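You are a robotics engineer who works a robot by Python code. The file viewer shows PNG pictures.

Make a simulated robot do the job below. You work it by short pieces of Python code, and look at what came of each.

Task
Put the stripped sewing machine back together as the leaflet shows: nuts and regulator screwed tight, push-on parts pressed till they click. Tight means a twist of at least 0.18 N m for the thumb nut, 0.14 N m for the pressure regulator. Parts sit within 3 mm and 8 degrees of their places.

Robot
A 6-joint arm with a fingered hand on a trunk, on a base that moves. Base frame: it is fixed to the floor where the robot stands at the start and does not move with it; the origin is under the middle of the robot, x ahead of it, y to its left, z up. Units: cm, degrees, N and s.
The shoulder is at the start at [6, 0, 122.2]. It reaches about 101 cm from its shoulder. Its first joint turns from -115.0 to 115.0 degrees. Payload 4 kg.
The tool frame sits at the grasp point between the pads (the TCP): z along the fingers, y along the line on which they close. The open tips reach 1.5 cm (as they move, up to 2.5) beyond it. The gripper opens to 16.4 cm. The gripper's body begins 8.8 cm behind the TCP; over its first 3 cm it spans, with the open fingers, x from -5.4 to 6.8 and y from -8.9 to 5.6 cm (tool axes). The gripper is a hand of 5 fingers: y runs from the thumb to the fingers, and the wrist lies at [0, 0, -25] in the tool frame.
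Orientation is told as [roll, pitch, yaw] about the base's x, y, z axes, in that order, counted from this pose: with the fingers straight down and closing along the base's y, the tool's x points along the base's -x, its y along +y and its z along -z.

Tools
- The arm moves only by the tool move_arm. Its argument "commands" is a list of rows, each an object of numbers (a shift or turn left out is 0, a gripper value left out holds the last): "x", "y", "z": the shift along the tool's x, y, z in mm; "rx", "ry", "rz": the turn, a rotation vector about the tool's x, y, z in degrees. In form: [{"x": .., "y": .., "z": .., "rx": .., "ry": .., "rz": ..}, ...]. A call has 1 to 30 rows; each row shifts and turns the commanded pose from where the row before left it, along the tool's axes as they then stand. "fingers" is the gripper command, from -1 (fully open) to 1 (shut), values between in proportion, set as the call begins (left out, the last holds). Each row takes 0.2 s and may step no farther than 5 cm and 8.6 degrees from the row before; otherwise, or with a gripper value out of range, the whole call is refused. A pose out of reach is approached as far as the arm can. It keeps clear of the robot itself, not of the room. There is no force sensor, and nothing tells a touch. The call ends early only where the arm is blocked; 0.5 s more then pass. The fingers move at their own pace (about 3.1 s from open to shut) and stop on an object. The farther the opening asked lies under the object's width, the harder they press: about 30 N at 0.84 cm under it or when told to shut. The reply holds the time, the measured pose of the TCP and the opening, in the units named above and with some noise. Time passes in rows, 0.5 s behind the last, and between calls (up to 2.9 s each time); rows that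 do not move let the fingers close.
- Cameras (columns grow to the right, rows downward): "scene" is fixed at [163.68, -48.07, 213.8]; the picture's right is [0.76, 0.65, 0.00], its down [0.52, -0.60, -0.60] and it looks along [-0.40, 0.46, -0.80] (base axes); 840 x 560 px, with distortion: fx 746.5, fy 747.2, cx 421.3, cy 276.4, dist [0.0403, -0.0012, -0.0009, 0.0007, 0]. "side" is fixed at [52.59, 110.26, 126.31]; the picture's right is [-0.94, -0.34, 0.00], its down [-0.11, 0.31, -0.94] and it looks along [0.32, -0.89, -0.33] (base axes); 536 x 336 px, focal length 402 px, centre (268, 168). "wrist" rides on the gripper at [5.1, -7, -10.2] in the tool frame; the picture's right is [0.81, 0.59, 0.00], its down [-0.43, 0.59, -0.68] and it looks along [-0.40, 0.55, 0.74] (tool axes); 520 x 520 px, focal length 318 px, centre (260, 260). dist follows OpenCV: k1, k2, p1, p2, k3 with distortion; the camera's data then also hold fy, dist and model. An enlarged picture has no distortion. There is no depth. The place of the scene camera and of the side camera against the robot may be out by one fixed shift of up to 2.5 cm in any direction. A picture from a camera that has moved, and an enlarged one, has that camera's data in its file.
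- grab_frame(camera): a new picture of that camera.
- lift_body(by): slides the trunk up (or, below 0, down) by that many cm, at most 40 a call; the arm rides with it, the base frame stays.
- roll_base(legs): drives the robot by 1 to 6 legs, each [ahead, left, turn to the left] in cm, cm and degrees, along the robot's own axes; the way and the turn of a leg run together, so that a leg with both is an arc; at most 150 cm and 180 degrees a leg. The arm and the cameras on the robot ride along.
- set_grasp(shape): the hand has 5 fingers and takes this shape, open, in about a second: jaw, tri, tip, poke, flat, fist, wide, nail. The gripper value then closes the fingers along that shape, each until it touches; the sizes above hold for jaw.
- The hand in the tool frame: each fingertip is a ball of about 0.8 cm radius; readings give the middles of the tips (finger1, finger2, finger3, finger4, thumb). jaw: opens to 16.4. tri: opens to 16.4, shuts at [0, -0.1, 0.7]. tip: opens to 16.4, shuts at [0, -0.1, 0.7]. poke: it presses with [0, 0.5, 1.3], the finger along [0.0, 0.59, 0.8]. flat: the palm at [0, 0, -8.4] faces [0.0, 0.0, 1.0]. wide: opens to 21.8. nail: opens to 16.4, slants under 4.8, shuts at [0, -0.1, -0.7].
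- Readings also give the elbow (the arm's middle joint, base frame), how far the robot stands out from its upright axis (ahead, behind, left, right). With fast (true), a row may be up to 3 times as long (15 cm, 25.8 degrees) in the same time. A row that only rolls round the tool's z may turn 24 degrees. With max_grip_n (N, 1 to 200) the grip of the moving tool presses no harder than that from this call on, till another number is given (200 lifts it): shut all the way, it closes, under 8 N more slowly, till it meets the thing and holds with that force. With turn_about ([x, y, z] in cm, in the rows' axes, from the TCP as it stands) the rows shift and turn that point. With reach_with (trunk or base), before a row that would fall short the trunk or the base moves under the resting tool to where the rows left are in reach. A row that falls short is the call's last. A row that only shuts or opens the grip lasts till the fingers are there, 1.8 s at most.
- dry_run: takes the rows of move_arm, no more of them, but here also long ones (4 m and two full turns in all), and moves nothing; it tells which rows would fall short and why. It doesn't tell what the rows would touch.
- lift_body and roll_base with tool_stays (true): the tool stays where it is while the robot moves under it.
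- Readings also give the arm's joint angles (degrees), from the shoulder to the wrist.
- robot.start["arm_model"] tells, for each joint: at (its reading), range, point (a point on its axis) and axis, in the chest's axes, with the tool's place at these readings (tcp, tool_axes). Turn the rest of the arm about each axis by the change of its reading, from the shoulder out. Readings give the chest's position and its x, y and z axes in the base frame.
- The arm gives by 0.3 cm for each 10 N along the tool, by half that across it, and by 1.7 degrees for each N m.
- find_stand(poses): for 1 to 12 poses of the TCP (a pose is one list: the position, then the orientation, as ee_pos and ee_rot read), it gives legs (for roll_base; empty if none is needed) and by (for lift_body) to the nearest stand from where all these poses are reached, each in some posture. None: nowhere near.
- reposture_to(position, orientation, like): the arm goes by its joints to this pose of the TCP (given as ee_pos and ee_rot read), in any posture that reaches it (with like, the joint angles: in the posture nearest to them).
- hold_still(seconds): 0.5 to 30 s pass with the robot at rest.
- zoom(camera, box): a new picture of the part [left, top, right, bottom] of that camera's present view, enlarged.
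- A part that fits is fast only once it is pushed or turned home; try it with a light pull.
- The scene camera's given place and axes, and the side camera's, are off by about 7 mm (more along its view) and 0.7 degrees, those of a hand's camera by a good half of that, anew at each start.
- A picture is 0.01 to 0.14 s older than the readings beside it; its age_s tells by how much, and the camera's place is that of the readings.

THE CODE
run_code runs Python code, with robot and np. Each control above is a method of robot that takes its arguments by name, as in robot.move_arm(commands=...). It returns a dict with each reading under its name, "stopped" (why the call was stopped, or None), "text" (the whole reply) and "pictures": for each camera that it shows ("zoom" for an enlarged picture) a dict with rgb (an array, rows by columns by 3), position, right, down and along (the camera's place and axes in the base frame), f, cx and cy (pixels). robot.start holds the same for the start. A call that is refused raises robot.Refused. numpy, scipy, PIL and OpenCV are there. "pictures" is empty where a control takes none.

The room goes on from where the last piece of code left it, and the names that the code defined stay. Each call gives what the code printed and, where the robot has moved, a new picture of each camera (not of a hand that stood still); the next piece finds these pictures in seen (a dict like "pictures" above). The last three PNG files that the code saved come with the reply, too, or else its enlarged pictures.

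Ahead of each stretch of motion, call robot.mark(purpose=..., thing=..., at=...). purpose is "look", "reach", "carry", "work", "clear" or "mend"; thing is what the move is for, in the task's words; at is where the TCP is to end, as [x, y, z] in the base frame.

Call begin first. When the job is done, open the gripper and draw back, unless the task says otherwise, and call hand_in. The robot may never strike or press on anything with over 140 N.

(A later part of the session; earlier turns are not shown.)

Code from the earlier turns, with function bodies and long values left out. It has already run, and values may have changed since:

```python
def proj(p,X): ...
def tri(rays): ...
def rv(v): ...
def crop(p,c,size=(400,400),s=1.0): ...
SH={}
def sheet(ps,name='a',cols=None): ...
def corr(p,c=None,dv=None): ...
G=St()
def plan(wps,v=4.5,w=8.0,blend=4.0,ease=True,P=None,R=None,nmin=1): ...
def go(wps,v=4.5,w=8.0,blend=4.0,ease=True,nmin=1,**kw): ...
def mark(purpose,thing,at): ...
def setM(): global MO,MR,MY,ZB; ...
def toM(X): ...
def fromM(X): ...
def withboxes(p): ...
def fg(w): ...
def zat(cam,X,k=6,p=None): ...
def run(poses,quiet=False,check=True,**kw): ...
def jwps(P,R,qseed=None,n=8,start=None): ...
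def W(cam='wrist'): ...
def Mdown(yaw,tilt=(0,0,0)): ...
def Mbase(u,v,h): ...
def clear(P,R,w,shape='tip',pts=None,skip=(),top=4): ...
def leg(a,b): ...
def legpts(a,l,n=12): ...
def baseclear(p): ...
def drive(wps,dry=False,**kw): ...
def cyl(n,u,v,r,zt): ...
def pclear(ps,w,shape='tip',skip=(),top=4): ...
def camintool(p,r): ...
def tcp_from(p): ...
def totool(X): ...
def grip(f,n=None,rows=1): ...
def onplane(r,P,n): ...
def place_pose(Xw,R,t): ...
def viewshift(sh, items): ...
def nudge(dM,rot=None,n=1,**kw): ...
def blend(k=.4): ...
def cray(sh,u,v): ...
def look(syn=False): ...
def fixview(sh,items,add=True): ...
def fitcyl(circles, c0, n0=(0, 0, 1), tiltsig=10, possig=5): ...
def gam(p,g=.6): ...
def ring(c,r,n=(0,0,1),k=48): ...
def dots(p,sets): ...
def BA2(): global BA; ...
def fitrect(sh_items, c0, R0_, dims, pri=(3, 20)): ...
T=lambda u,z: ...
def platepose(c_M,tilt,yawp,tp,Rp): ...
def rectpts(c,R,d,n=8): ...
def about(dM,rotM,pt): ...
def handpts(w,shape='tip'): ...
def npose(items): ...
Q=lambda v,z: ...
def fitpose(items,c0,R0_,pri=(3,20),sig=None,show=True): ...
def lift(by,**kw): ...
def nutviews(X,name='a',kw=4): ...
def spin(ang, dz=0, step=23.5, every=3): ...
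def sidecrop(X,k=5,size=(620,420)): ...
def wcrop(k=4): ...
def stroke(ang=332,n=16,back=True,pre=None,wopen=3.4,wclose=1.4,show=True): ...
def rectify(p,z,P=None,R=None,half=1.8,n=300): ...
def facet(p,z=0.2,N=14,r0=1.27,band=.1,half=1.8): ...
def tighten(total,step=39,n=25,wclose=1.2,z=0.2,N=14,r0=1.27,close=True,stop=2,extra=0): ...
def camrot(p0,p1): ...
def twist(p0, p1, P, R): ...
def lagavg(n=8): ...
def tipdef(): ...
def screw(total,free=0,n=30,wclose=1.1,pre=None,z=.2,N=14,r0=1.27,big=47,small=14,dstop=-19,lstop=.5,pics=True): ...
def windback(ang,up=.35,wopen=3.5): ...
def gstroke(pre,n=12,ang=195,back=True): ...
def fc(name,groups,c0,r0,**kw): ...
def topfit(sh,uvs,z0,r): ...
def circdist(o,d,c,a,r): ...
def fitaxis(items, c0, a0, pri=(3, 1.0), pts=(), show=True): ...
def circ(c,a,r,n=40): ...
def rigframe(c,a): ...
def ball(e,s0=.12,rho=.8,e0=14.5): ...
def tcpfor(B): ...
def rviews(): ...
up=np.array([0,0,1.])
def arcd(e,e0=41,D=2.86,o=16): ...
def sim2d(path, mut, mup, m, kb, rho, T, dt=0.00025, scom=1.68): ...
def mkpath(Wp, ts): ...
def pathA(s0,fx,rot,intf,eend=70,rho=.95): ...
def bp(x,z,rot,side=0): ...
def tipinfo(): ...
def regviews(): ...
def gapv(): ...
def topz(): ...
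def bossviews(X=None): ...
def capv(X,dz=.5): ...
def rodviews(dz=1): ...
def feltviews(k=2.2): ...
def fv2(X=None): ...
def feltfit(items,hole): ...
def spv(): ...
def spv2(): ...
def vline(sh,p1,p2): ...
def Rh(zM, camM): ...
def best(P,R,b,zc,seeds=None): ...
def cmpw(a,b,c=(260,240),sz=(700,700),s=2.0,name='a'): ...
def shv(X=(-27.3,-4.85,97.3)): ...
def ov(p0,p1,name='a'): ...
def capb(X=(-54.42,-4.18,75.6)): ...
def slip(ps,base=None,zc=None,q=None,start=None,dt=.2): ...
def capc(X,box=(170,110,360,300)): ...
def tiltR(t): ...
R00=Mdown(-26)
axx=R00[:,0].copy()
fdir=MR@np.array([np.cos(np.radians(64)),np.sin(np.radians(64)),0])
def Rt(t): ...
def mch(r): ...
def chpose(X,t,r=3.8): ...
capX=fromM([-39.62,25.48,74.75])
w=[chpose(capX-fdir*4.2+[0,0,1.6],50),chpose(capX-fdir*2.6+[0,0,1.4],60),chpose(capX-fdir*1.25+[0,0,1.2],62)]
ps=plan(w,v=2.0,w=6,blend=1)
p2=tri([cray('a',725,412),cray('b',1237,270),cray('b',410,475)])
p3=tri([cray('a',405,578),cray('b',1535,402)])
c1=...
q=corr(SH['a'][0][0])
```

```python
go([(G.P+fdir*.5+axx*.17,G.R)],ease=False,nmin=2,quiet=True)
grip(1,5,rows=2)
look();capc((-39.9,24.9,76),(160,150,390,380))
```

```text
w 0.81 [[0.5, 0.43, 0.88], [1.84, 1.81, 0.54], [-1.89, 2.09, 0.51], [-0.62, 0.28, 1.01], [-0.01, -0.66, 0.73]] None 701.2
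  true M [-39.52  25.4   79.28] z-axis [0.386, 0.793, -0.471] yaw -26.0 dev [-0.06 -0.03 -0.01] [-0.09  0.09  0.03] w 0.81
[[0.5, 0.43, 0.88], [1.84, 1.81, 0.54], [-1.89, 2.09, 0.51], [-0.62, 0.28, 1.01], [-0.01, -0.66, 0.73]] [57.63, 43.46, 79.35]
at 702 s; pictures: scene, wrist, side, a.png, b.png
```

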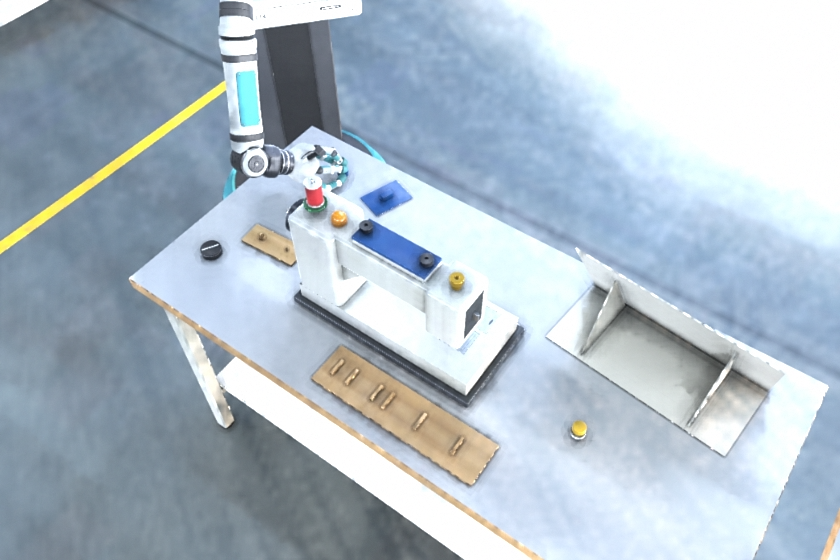

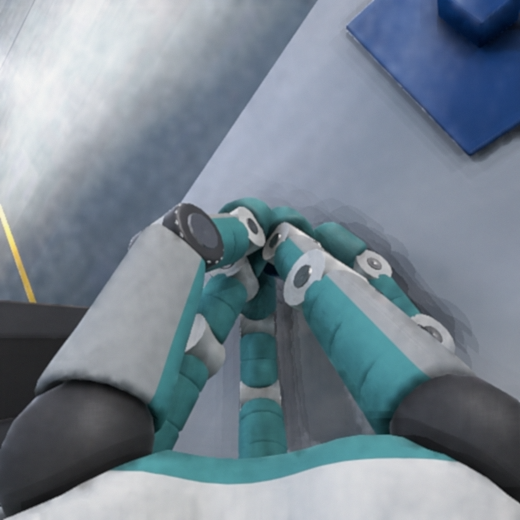

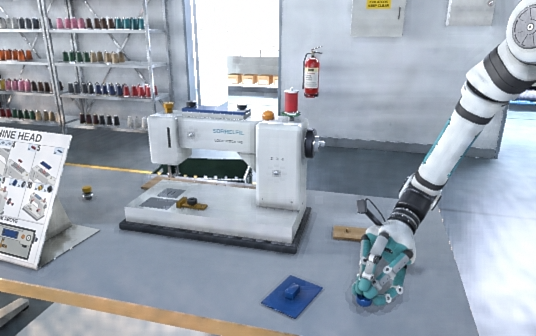

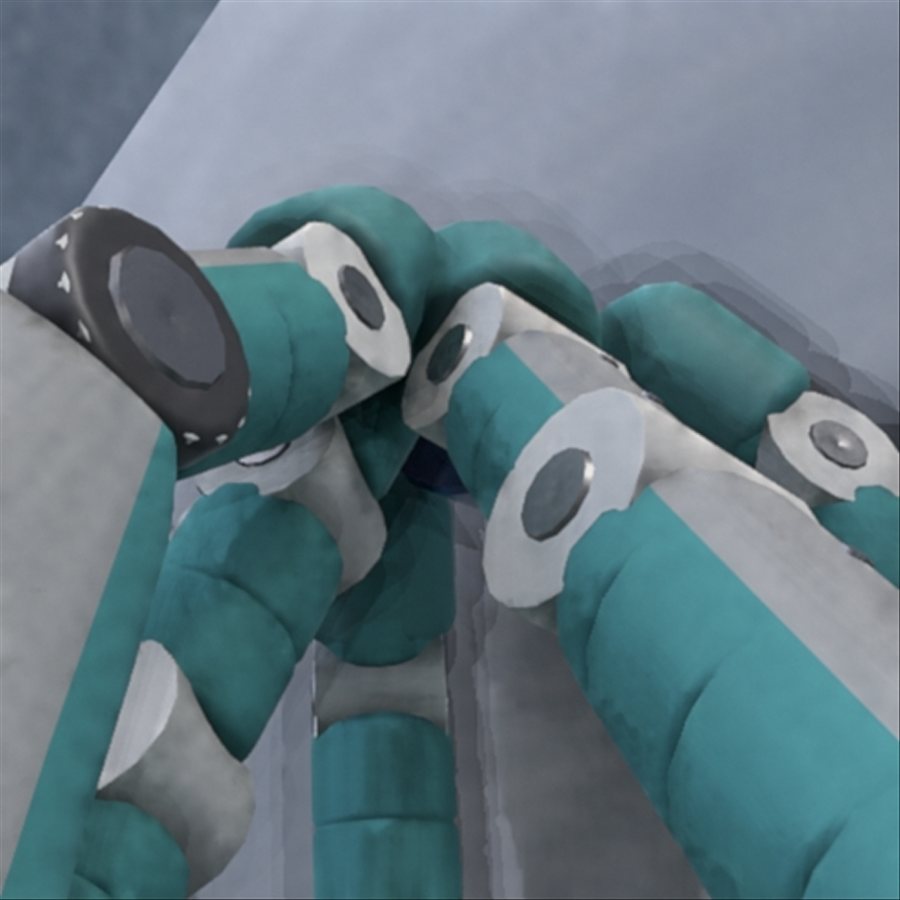

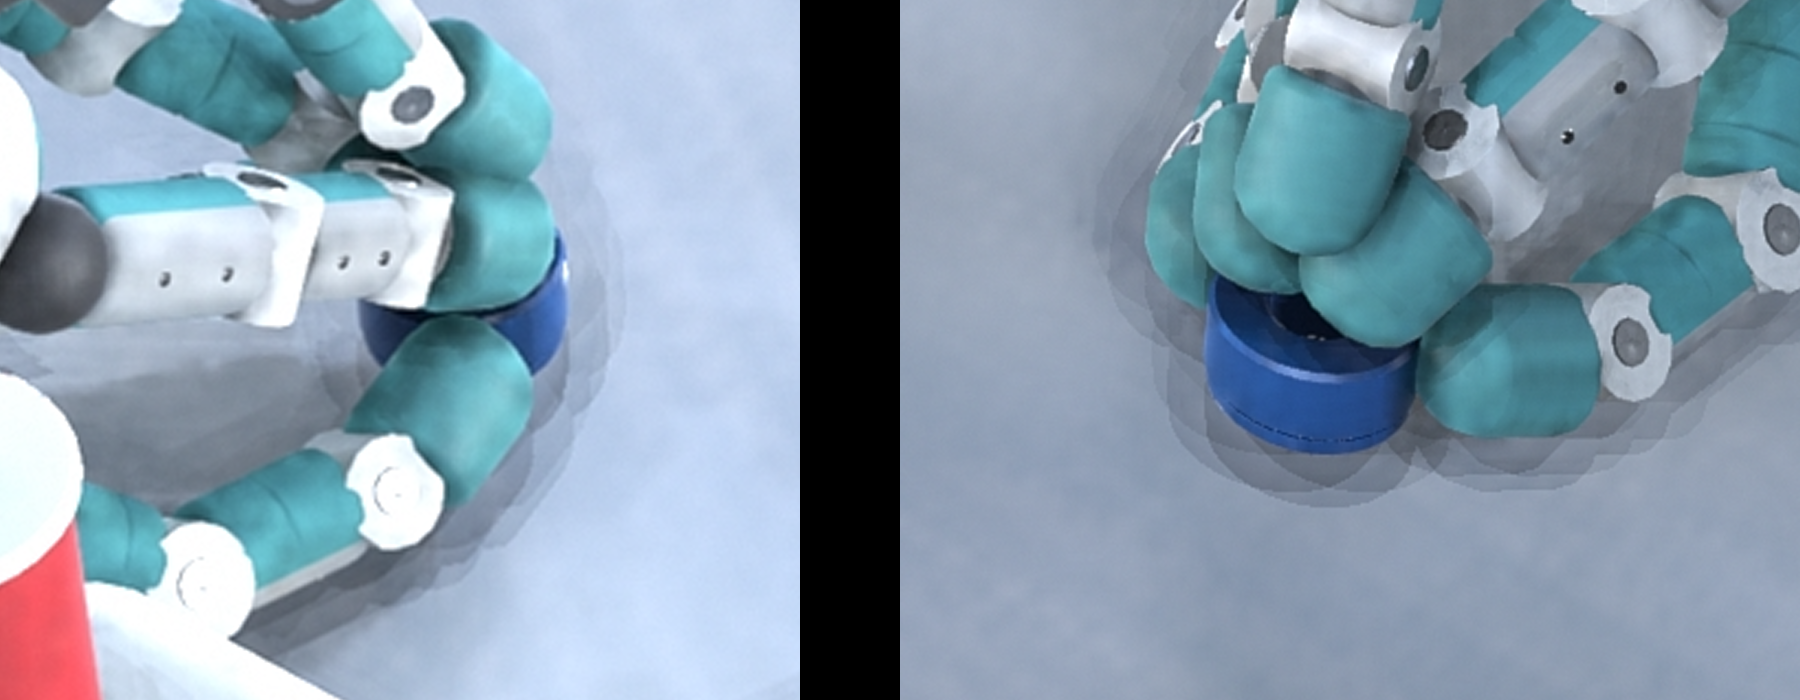

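```python
X=fromM([-39.3,25.6,76.5])
zd=zat('side',X,6);zs=zat('scene',X,6)
sheet([crop(zd,proj(corr(zd),X),(900,800),5)],'a');sheet([crop(zs,proj(corr(zs),X),(900,800),6)],'c')
it=[('b',[(1210,310),(1260,362),(1330,378),(1400,358)],-.05,1.5),('b',[(1235,410),(1290,435),(1340,442),(1400,420)],-1.1,1.5),('b',[(1330,453),(1260,435)],-1.36,1.45),('b',[(385,312),(520,307),(562,275),(567,255)],-.05,1.5)]
c_,a_=fitaxis(it,capX+[0,0,2.4],up,pri=(3,1.))
print('tool c',G.aR.T@(c_-a_*.8-G.aP),'axis',G.aR.T@a_,'lean fwd %.1f lat %.1f'%(np.degrees(np.arcsin(a_@fdir)),np.degrees(np.arcsin(a_@axx))))
```

```text
axis c [-39.37  25.84  77.36] dir [0.003, 0.047, 0.999] azim 86.9 elev 87.3 res 0.162
tool c [-0.04  2.2   1.66] axis [-0.02 -0.9  -0.43] lean fwd 2.5 lat -1.0
at 704 s; pictures: a.png, c.png
```

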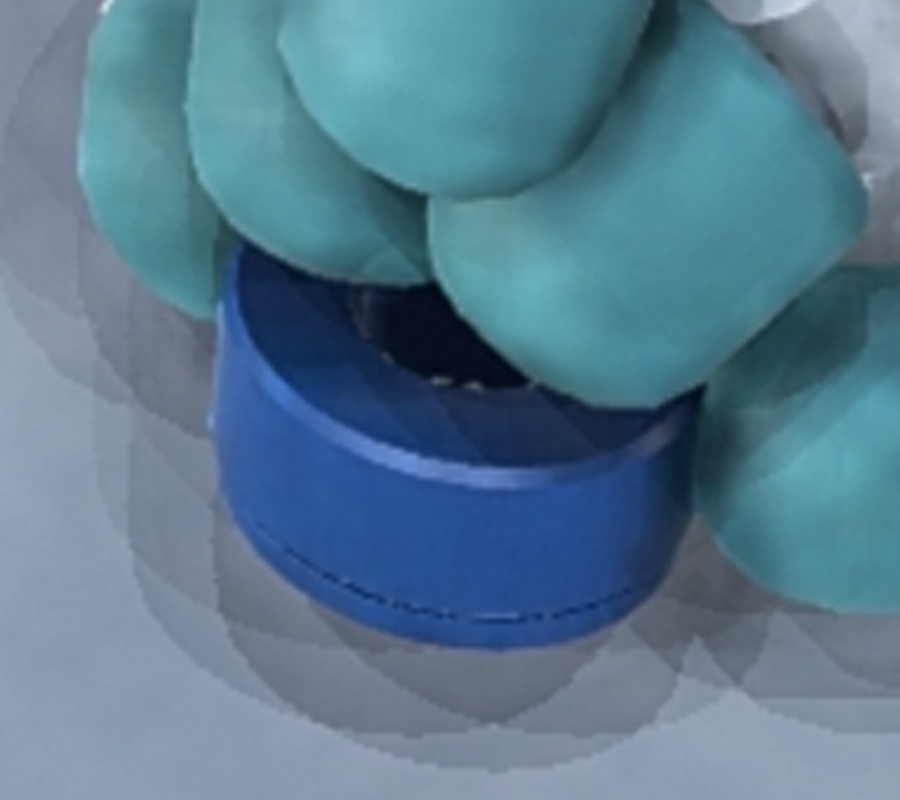

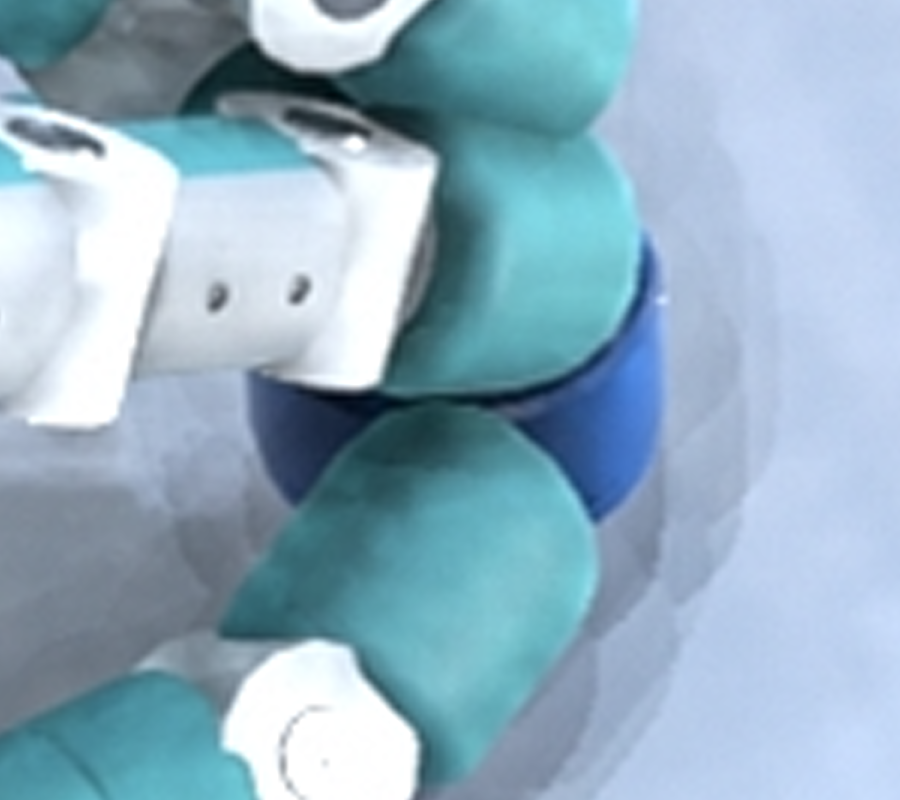

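```python
tc=np.array([0,2.2,1.66])
c0=G.P+G.R@tc;c1=fromM([-41.5,22.5,76.47]);print(toM(c0))
ps=[]
for k in np.linspace(0,1,31)[1:]:
    s_=k if True else 0
    t=62-77*s_;c=c0+(c1-c0)*s_+[0,0,.4*np.sin(np.pi*s_)]
    ps.append((c-Rt(t)@tc,Rt(t)))
pclear(ps,1.0,'jaw',top=3);print('slip',slip(ps)*.019,toM(ps[-1][0]))
mark('mend','blue cap',ps[-1][0])
run(ps)
look();capc((-41.5,22.5,76.5),(160,130,390,360))
```

```text
[-39.26  25.82  76.57]
30 rows, ikerr 0.00 q end [-15.  44.   0. 111. -32.  29. 119.] min [-15.  42.   0.  89. -32.  27.  25.] max [ 14.  64.   0. 111.  51.  75. 119.] [(0.81, 'table', 'thumb', 29), (1.04, 'table', 'f1', 29), (1.04, 'table', 'f4', 29)]
slip [-0.19  0.04  0.13] [-40.38  24.8   77.5 ]
t 711.7 pos [56.76 42.89 77.69] rot [15.2, 0.0, 159.1] w 0.81 err [-0.03  0.04  0.19] [-0.19  0.07 -0.1 ] q [-14.9, 43.9, 0.0, 110.9, -32.4, 29.1, 119.3] stop None
  true M [-40.31  24.67  77.51] z-axis [-0.115, -0.233, -0.966] yaw -26.1 dev [ 0.07 -0.13  0.01] [-0.05  0.05 -0.09] w 0.81
[[0.5, 0.43, 0.88], [1.84, 1.81, 0.54], [-1.89, 2.09, 0.51], [-0.62, 0.28, 1.01], [-0.01, -0.66, 0.73]] [56.76, 42.89, 77.69]
at 713 s; pictures: scene, wrist, side, a.png, b.png
```

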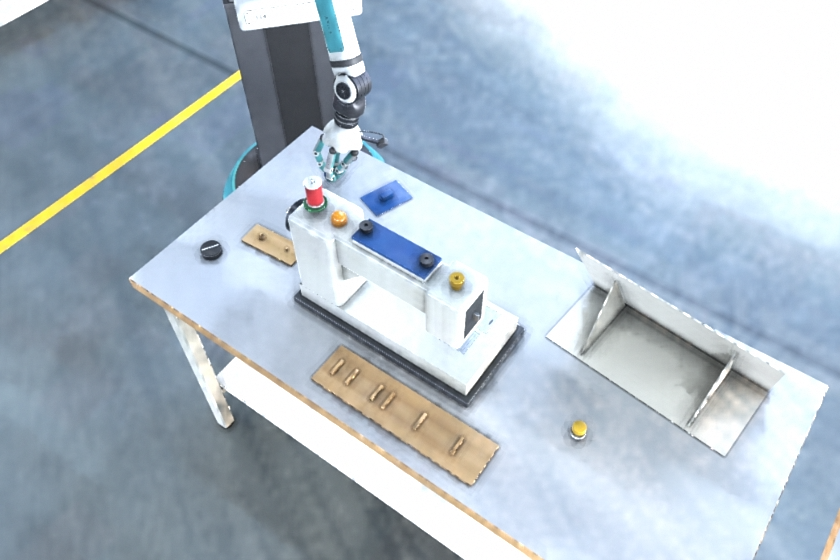

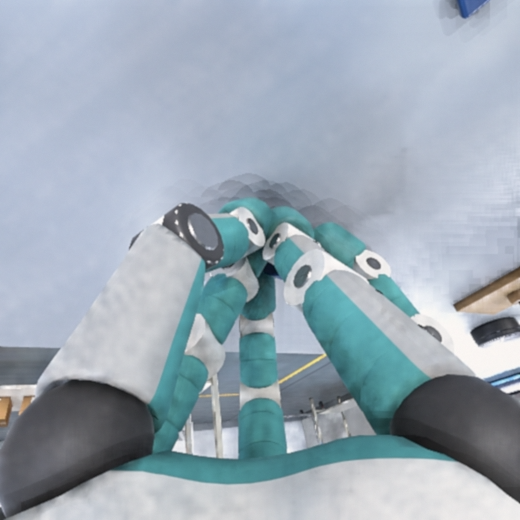

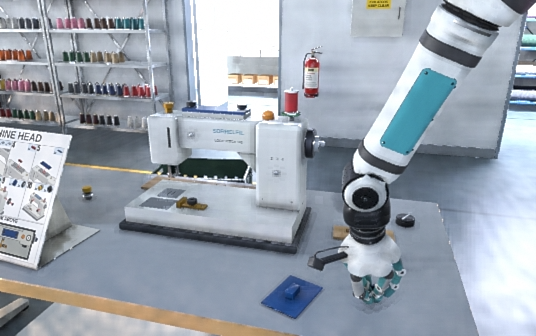

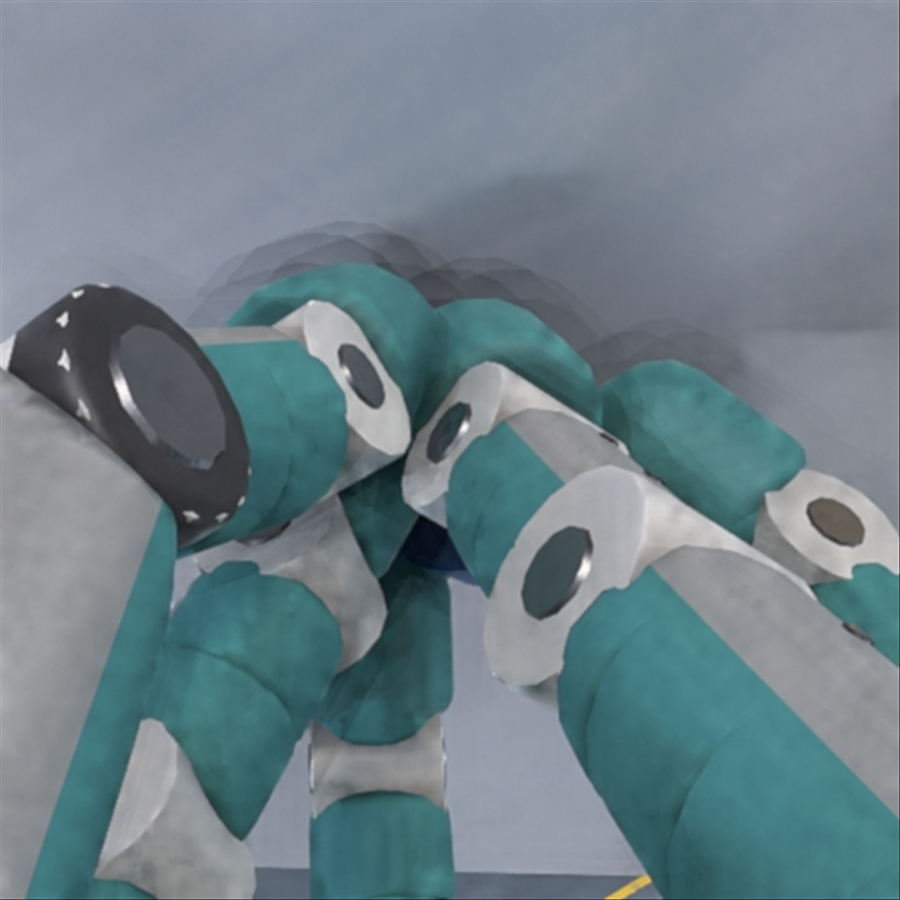

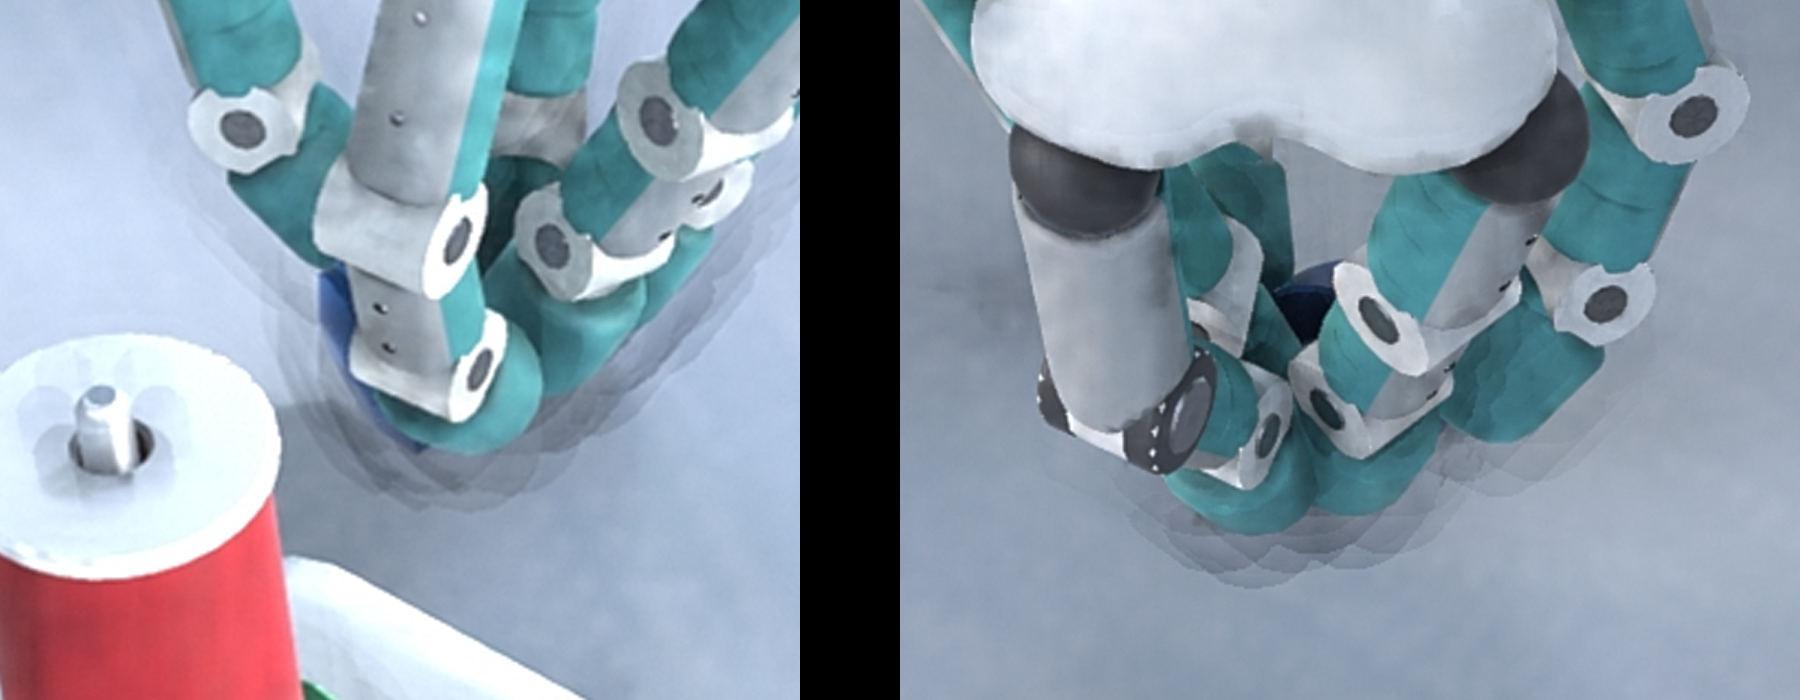

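```python
nudge([0,0,-.08],n=1,fingers=fg(6.3))
grip(fg(6.3),rows=1)
look();capc((-41.8,22,76.2),(160,130,390,360))
```

```text
w 6.29 [[3.65, -1.25, 0.65], [2.44, 3.16, 0.58], [-2.26, 3.22, 0.7], [-3.7, -1.19, 0.65], [0.07, -3.91, 0.57]] None 716.5
  true M [-40.34  24.65  77.5 ] z-axis [-0.114, -0.232, -0.966] yaw -26.1 dev [ 0.04 -0.15  0.07] [ 0.02  0.01 -0.09] w 6.29
[[3.65, -1.25, 0.65], [2.44, 3.16, 0.58], [-2.26, 3.22, 0.7], [-3.7, -1.19, 0.65], [0.07, -3.91, 0.57]] [56.75, 42.85, 77.66]
at 717 s; pictures: scene, wrist, side, a.png, b.png
```

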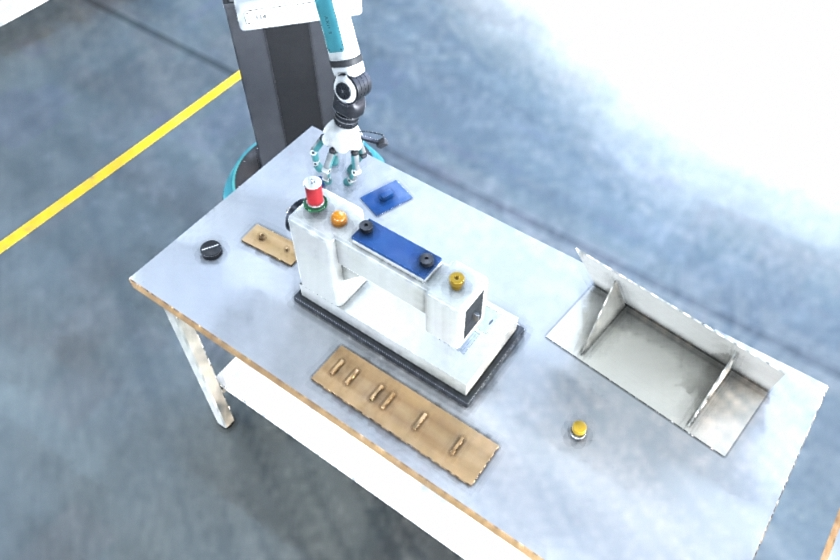

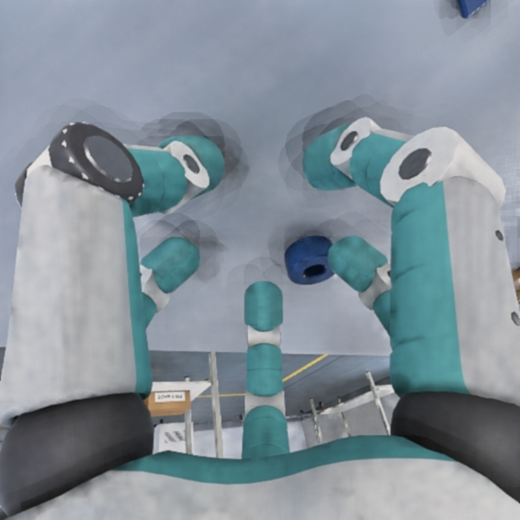

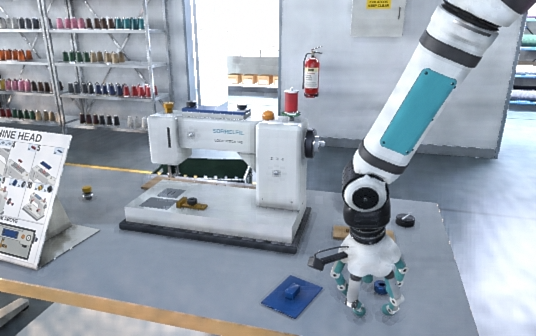

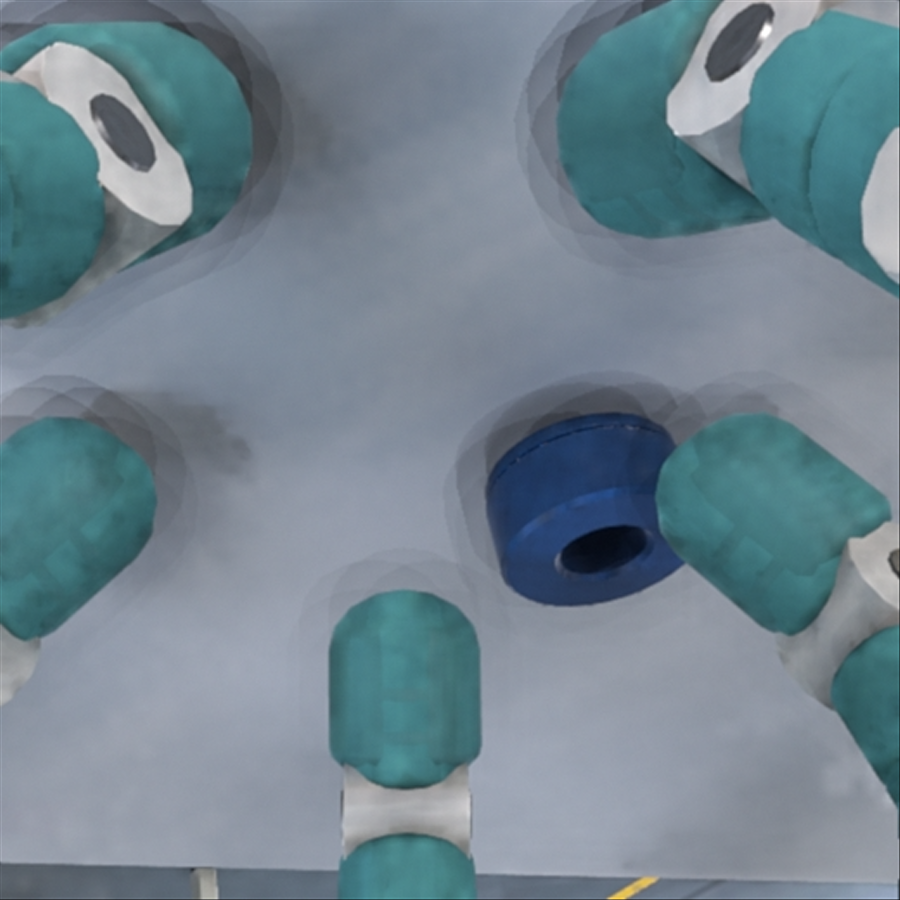

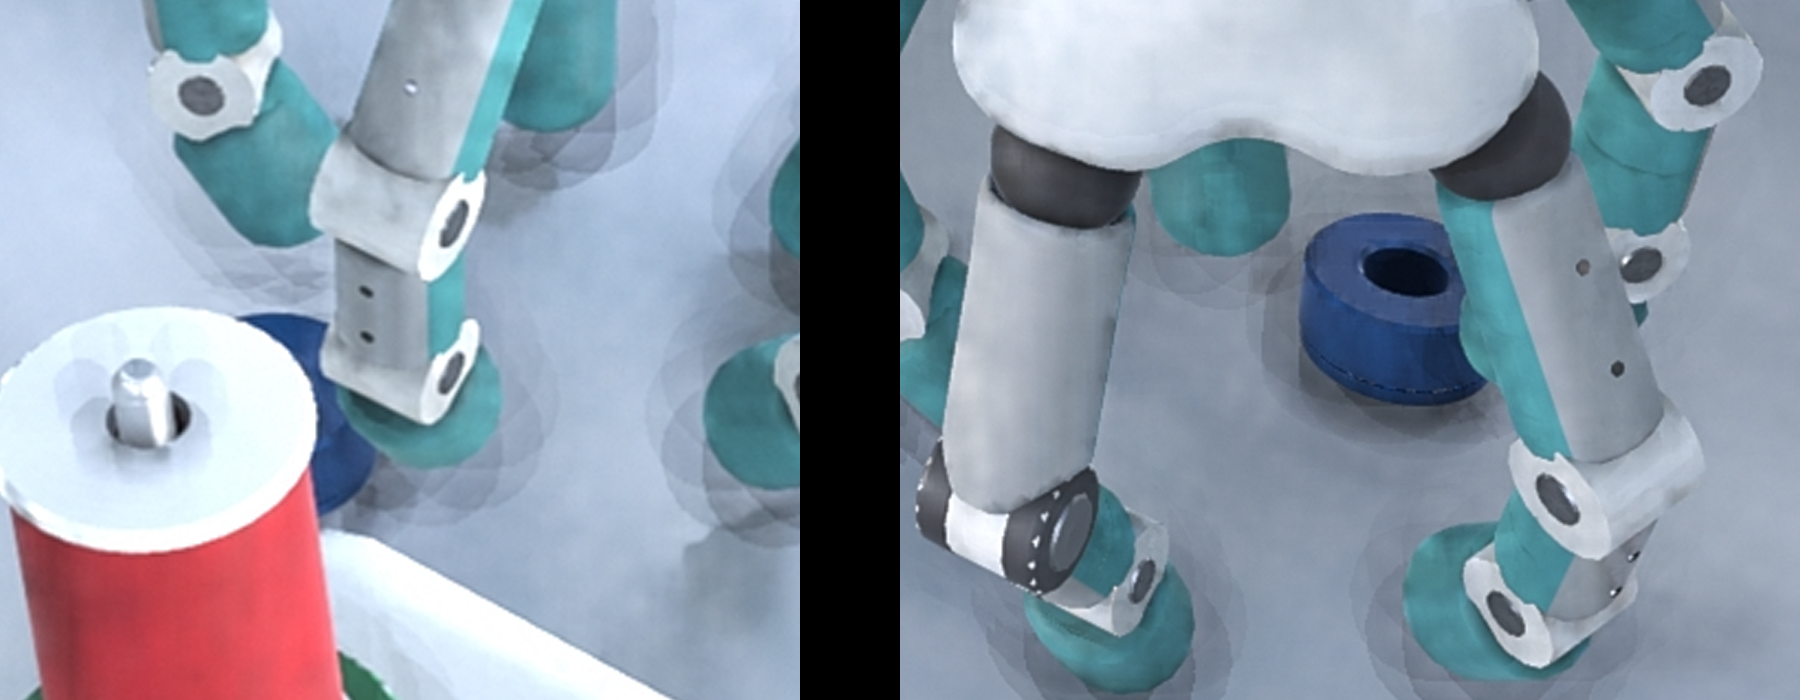

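```python
c1,r1=fc('wrist top',[('a',[(500,565),(530,598),(575,606),(650,585),(683,562),(520,528),(600,497)])],fromM([-42.5,20.3,76.48]),1.5,fixz=76.48,fixr=1.48)
c2,r2=fc('side top',[('b',[(1303,268),(1330,226),(1385,212),(1440,224),(1345,312),(1420,333)])],fromM([-42.5,20.3,76.48]),1.5,fixz=76.48,fixr=1.48)
X=fromM([-25.8,26.35,75.6]);zd=zat('side',X,6);zs=zat('scene',X,6)
sheet([crop(zd,proj(corr(zd),X),(1400,1000),3.3)],'a');sheet([crop(zs,proj(corr(zs),X),(1400,1000),4)],'c')
```

```text
wrist top [-42.5   19.97  76.48] 1.5 0.069
side top [-42.57  20.25  76.48] 1.5 0.04
at 717 s; pictures: a.png, c.png
```

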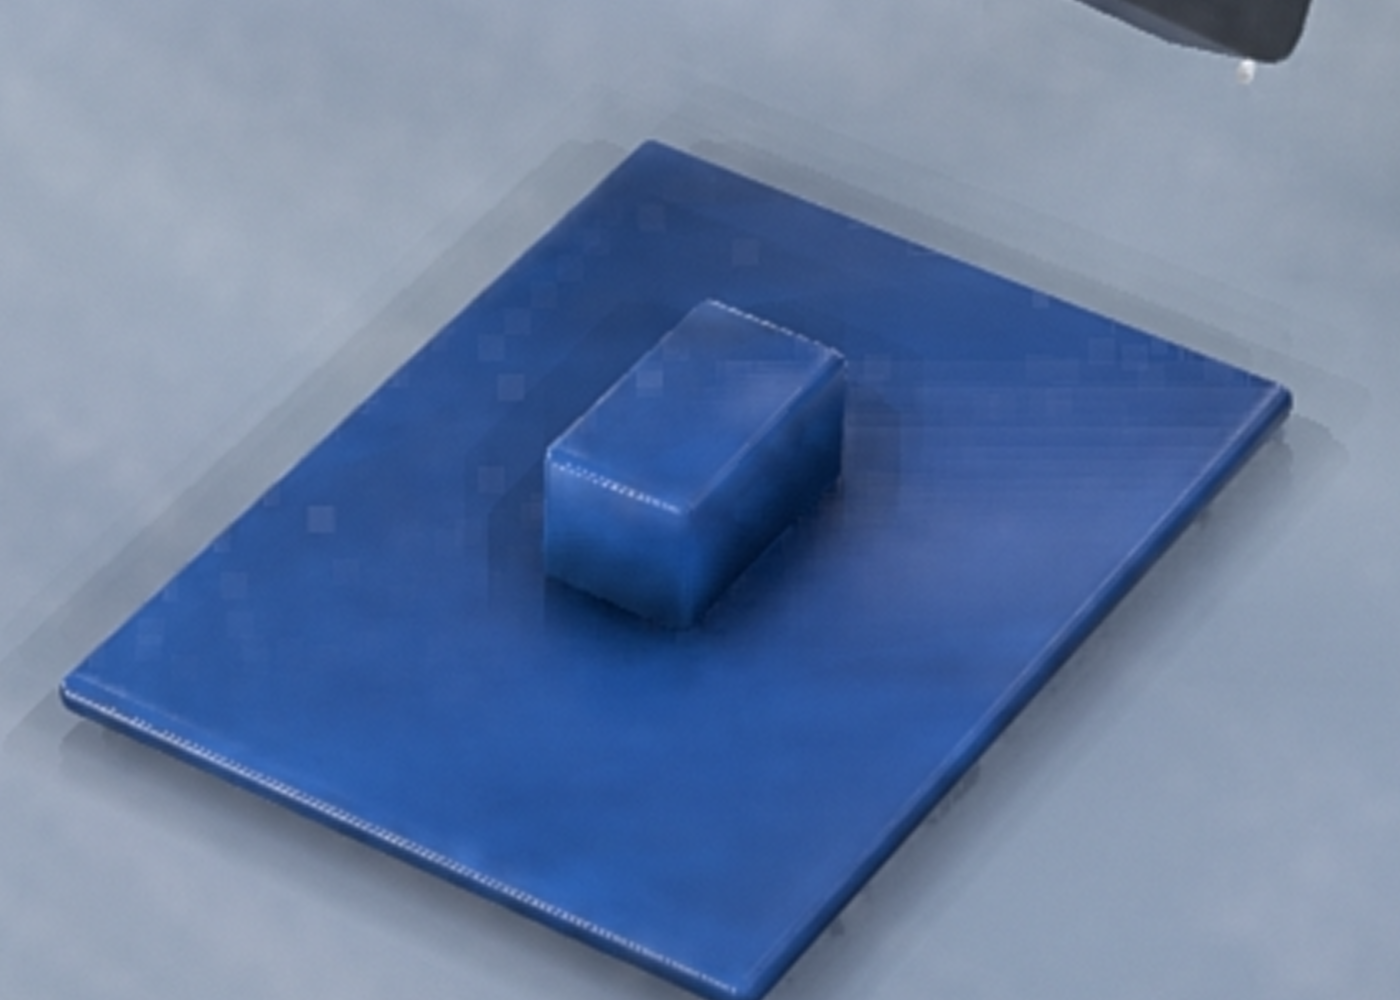

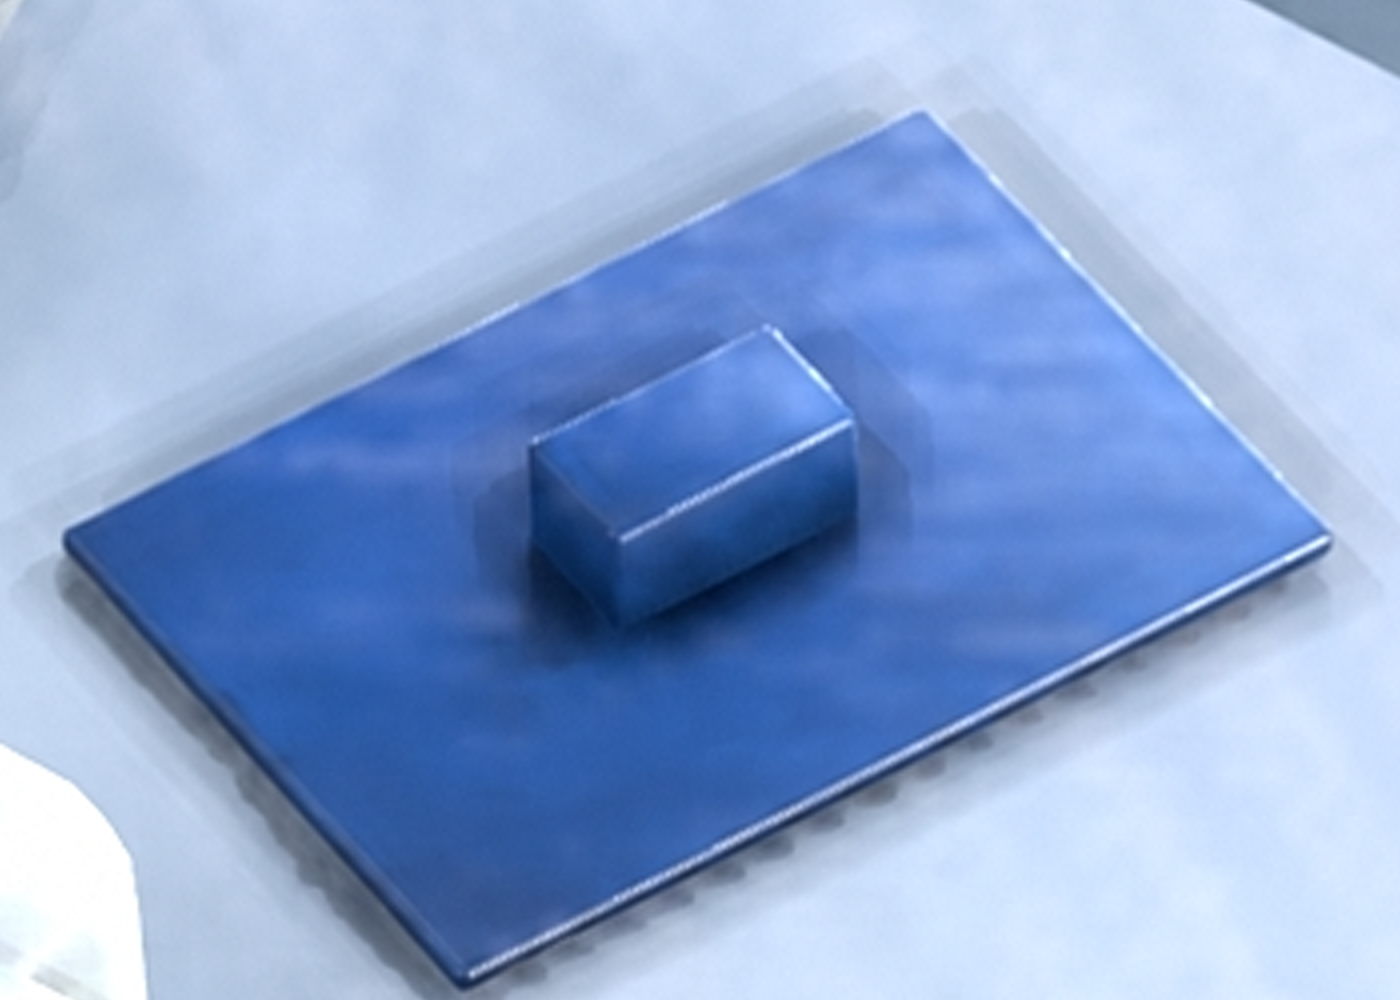

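```python
H={'f+':((547,455),(856,422)),'f-':((688,512),(768,324)),'b-':((845,358),(530,442)),'b+':((708,299),(621,540))}
HP={}
for k,(a_,c_) in H.items():
    p,e=tri([cray('a',*a_),cray('c',*c_)]);HP[k]=p;print(k,toM(p),e)
PL={'f+':((60,688),(1333,540)),'b+':((652,138),(464,980)),'b-':((1290,392),(65,536)),'f-':((745,999),(921,108))}
PP={}
for k,(a_,c_) in PL.items():
    p,e=tri([cray('a',*a_),cray('c',*c_)]);PP[k]=p;print('plate',k,toM(p),e)
d=(PP['f+']+PP['f-']-PP['b+']-PP['b-'])@MR;print('azim',np.degrees(np.arctan2(d[1],d[0])),np.linalg.norm(d)/2,'centre',toM(sum(PP.values())/4),toM(sum(HP.values())/4))
Hf=(HP['f+']+HP['f-'])/2;print('handle front',toM(Hf))
```

```text
f+ [-24.49  27.41  76.64] [0.02 0.02]
f- [-26.03  27.98  76.7 ] [0.05 0.05]
b- [-27.04  25.17  76.69] [0.04 0.04]
b+ [-25.48  24.6   76.68] [0.02 0.02]
plate f+ [-20.3   30.12  75.09] [0.03 0.03]
plate b+ [-23.95  19.82  75.14] [0.01 0.01]
plate b- [-31.19  22.41  75.13] [0.03 0.03]
plate f- [-27.59  32.72  75.13] [0.07 0.07]
azim 70.64812214380666 10.923547416625649 centre [-25.76  26.27  75.13] [-25.76  26.29  76.68]
handle front [-25.26  27.69  76.67]
at 717 s; pictures: none, as the robot has not moved
```

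```python
AZ=70.6
R00=Mdown(AZ-90);axx=R00[:,0].copy();fdir=MR@np.array([np.cos(np.radians(AZ)),np.sin(np.radians(AZ)),0])
def mch(r): return np.array([0,.809*(r+.4),.86])
capX=fromM([-42.53,20.15,74.75])
print('chord now',toM(G.P+G.R@mch(3.95)))
w=[chpose(capX-fdir*0.0+[0,0,3.3],0,3.85),chpose(capX-fdir*1.7+[0,0,2.6],30,3.85),chpose(capX-fdir*2.0+[0,0,1.45],56,3.85),chpose(capX-fdir*1.15+[0,0,1.17],62,3.85)]
ps=plan(w,v=2.5,w=7,blend=1)
pclear(ps,6.1,'jaw',top=4)
mark('mend','blue cap',w[-1][0])
run(ps,fingers=fg(6.1),max_grip_n=5)
look();capc((-42.7,19.7,76),(160,150,390,380))
```

```text
chord now [-41.97  21.54  77.5 ]
13 rows, ikerr 2.07 q end [19. 67.  0. 81. 44. 81. 24.] min [-13.  42.   0.  79. -25.  26.  24.] max [ 19.  67.   0. 111.  44.  81. 109.] [(0.43, 'table', 'f2', 12), (0.43, 'table', 'f3', 12), (0.67, 'table', 'thumb', 0), (1.18, 'table', 'f1', 0)]
Traceback (most recent call last):
  File "code383", line 10, in <module>
    run(ps,fingers=fg(6.1),max_grip_n=5)
    ~~~^^^^^^^^^^^^^^^^^^^^^^^^^^^^^^^^^
  File "code27", line 8, in run
    if bad: raise RuntimeError('unreachable %s'%bad[:3])
            ^^^^^^^^^^^^^^^^^^^^^^^^^^^^^^^^^^^^^^^^^^^^
RuntimeError: unreachable [(11, np.float64(1.36), array([19., 67.,  0., 80., 42., 81., 25.])), (12, np.float64(2.07), array([19., 67.,  0., 81., 44., 81., 24.]))]
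at 717 s; pictures: none, as the robot has not moved
```

```python
def fd(az): return MR@np.array([np.cos(np.radians(az)),np.sin(np.radians(az)),0])
def Ra(t,az): R=Mdown(az-90);return rv(R[:,0]*t)@R
def chp(X,t,az,r=3.85): R=Ra(t,az);return (X-R@mch(r),R)
A1=56;f1_=fd(A1)
w=[chp(capX+[0,0,3.3],0,62),chp(capX-f1_*1.7+[0,0,2.6],30,58),chp(capX-f1_*2.0+[0,0,1.45],56,A1),chp(capX-f1_*1.15+[0,0,1.17],62,A1)]
ps=plan(w,v=2.5,w=7,blend=1)
pclear(ps,6.1,'jaw',top=4)
mark('mend','blue cap',w[-1][0])
run(ps,fingers=fg(6.1),max_grip_n=5)
look();capc((-42.7,19.7,76),(160,150,390,380))
```

```text
13 rows, ikerr 0.00 q end [22. 66.  0. 86. 53. 77. 25.] min [-12.  42.   0.  86. -24.  27.  25.] max [ 22.  66.   0. 111.  53.  77. 110.] [(0.43, 'table', 'f2', 12), (0.43, 'table', 'f3', 12), (0.71, 'table', 'thumb', 0), (1.22, 'table', 'f1', 0)]
t 720.2 pos [54.69 37.78 79.42] rot [-61.6, -0.1, 151.3] w 6.17 err [-0.24  0.02  0.06] [-0.3   0.28  0.1 ] q [22.0, 65.1, 0.0, 87.1, 52.4, 77.2, 24.8] stop None
  true M [-42.89  20.09  79.34] z-axis [0.491, 0.731, -0.474] yaw -33.9 dev [-0.19  0.18 -0.02] [-0.2   0.2   0.11] w 6.17
[[3.58, -1.2, 0.55], [2.26, 3.11, 0.61], [-2.23, 3.06, 0.71], [-3.67, -1.2, 0.57], [-0.03, -3.76, 0.66]] [54.69, 37.78, 79.42]
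at 720 s; pictures: scene, wrist, side, a.png, b.png
```

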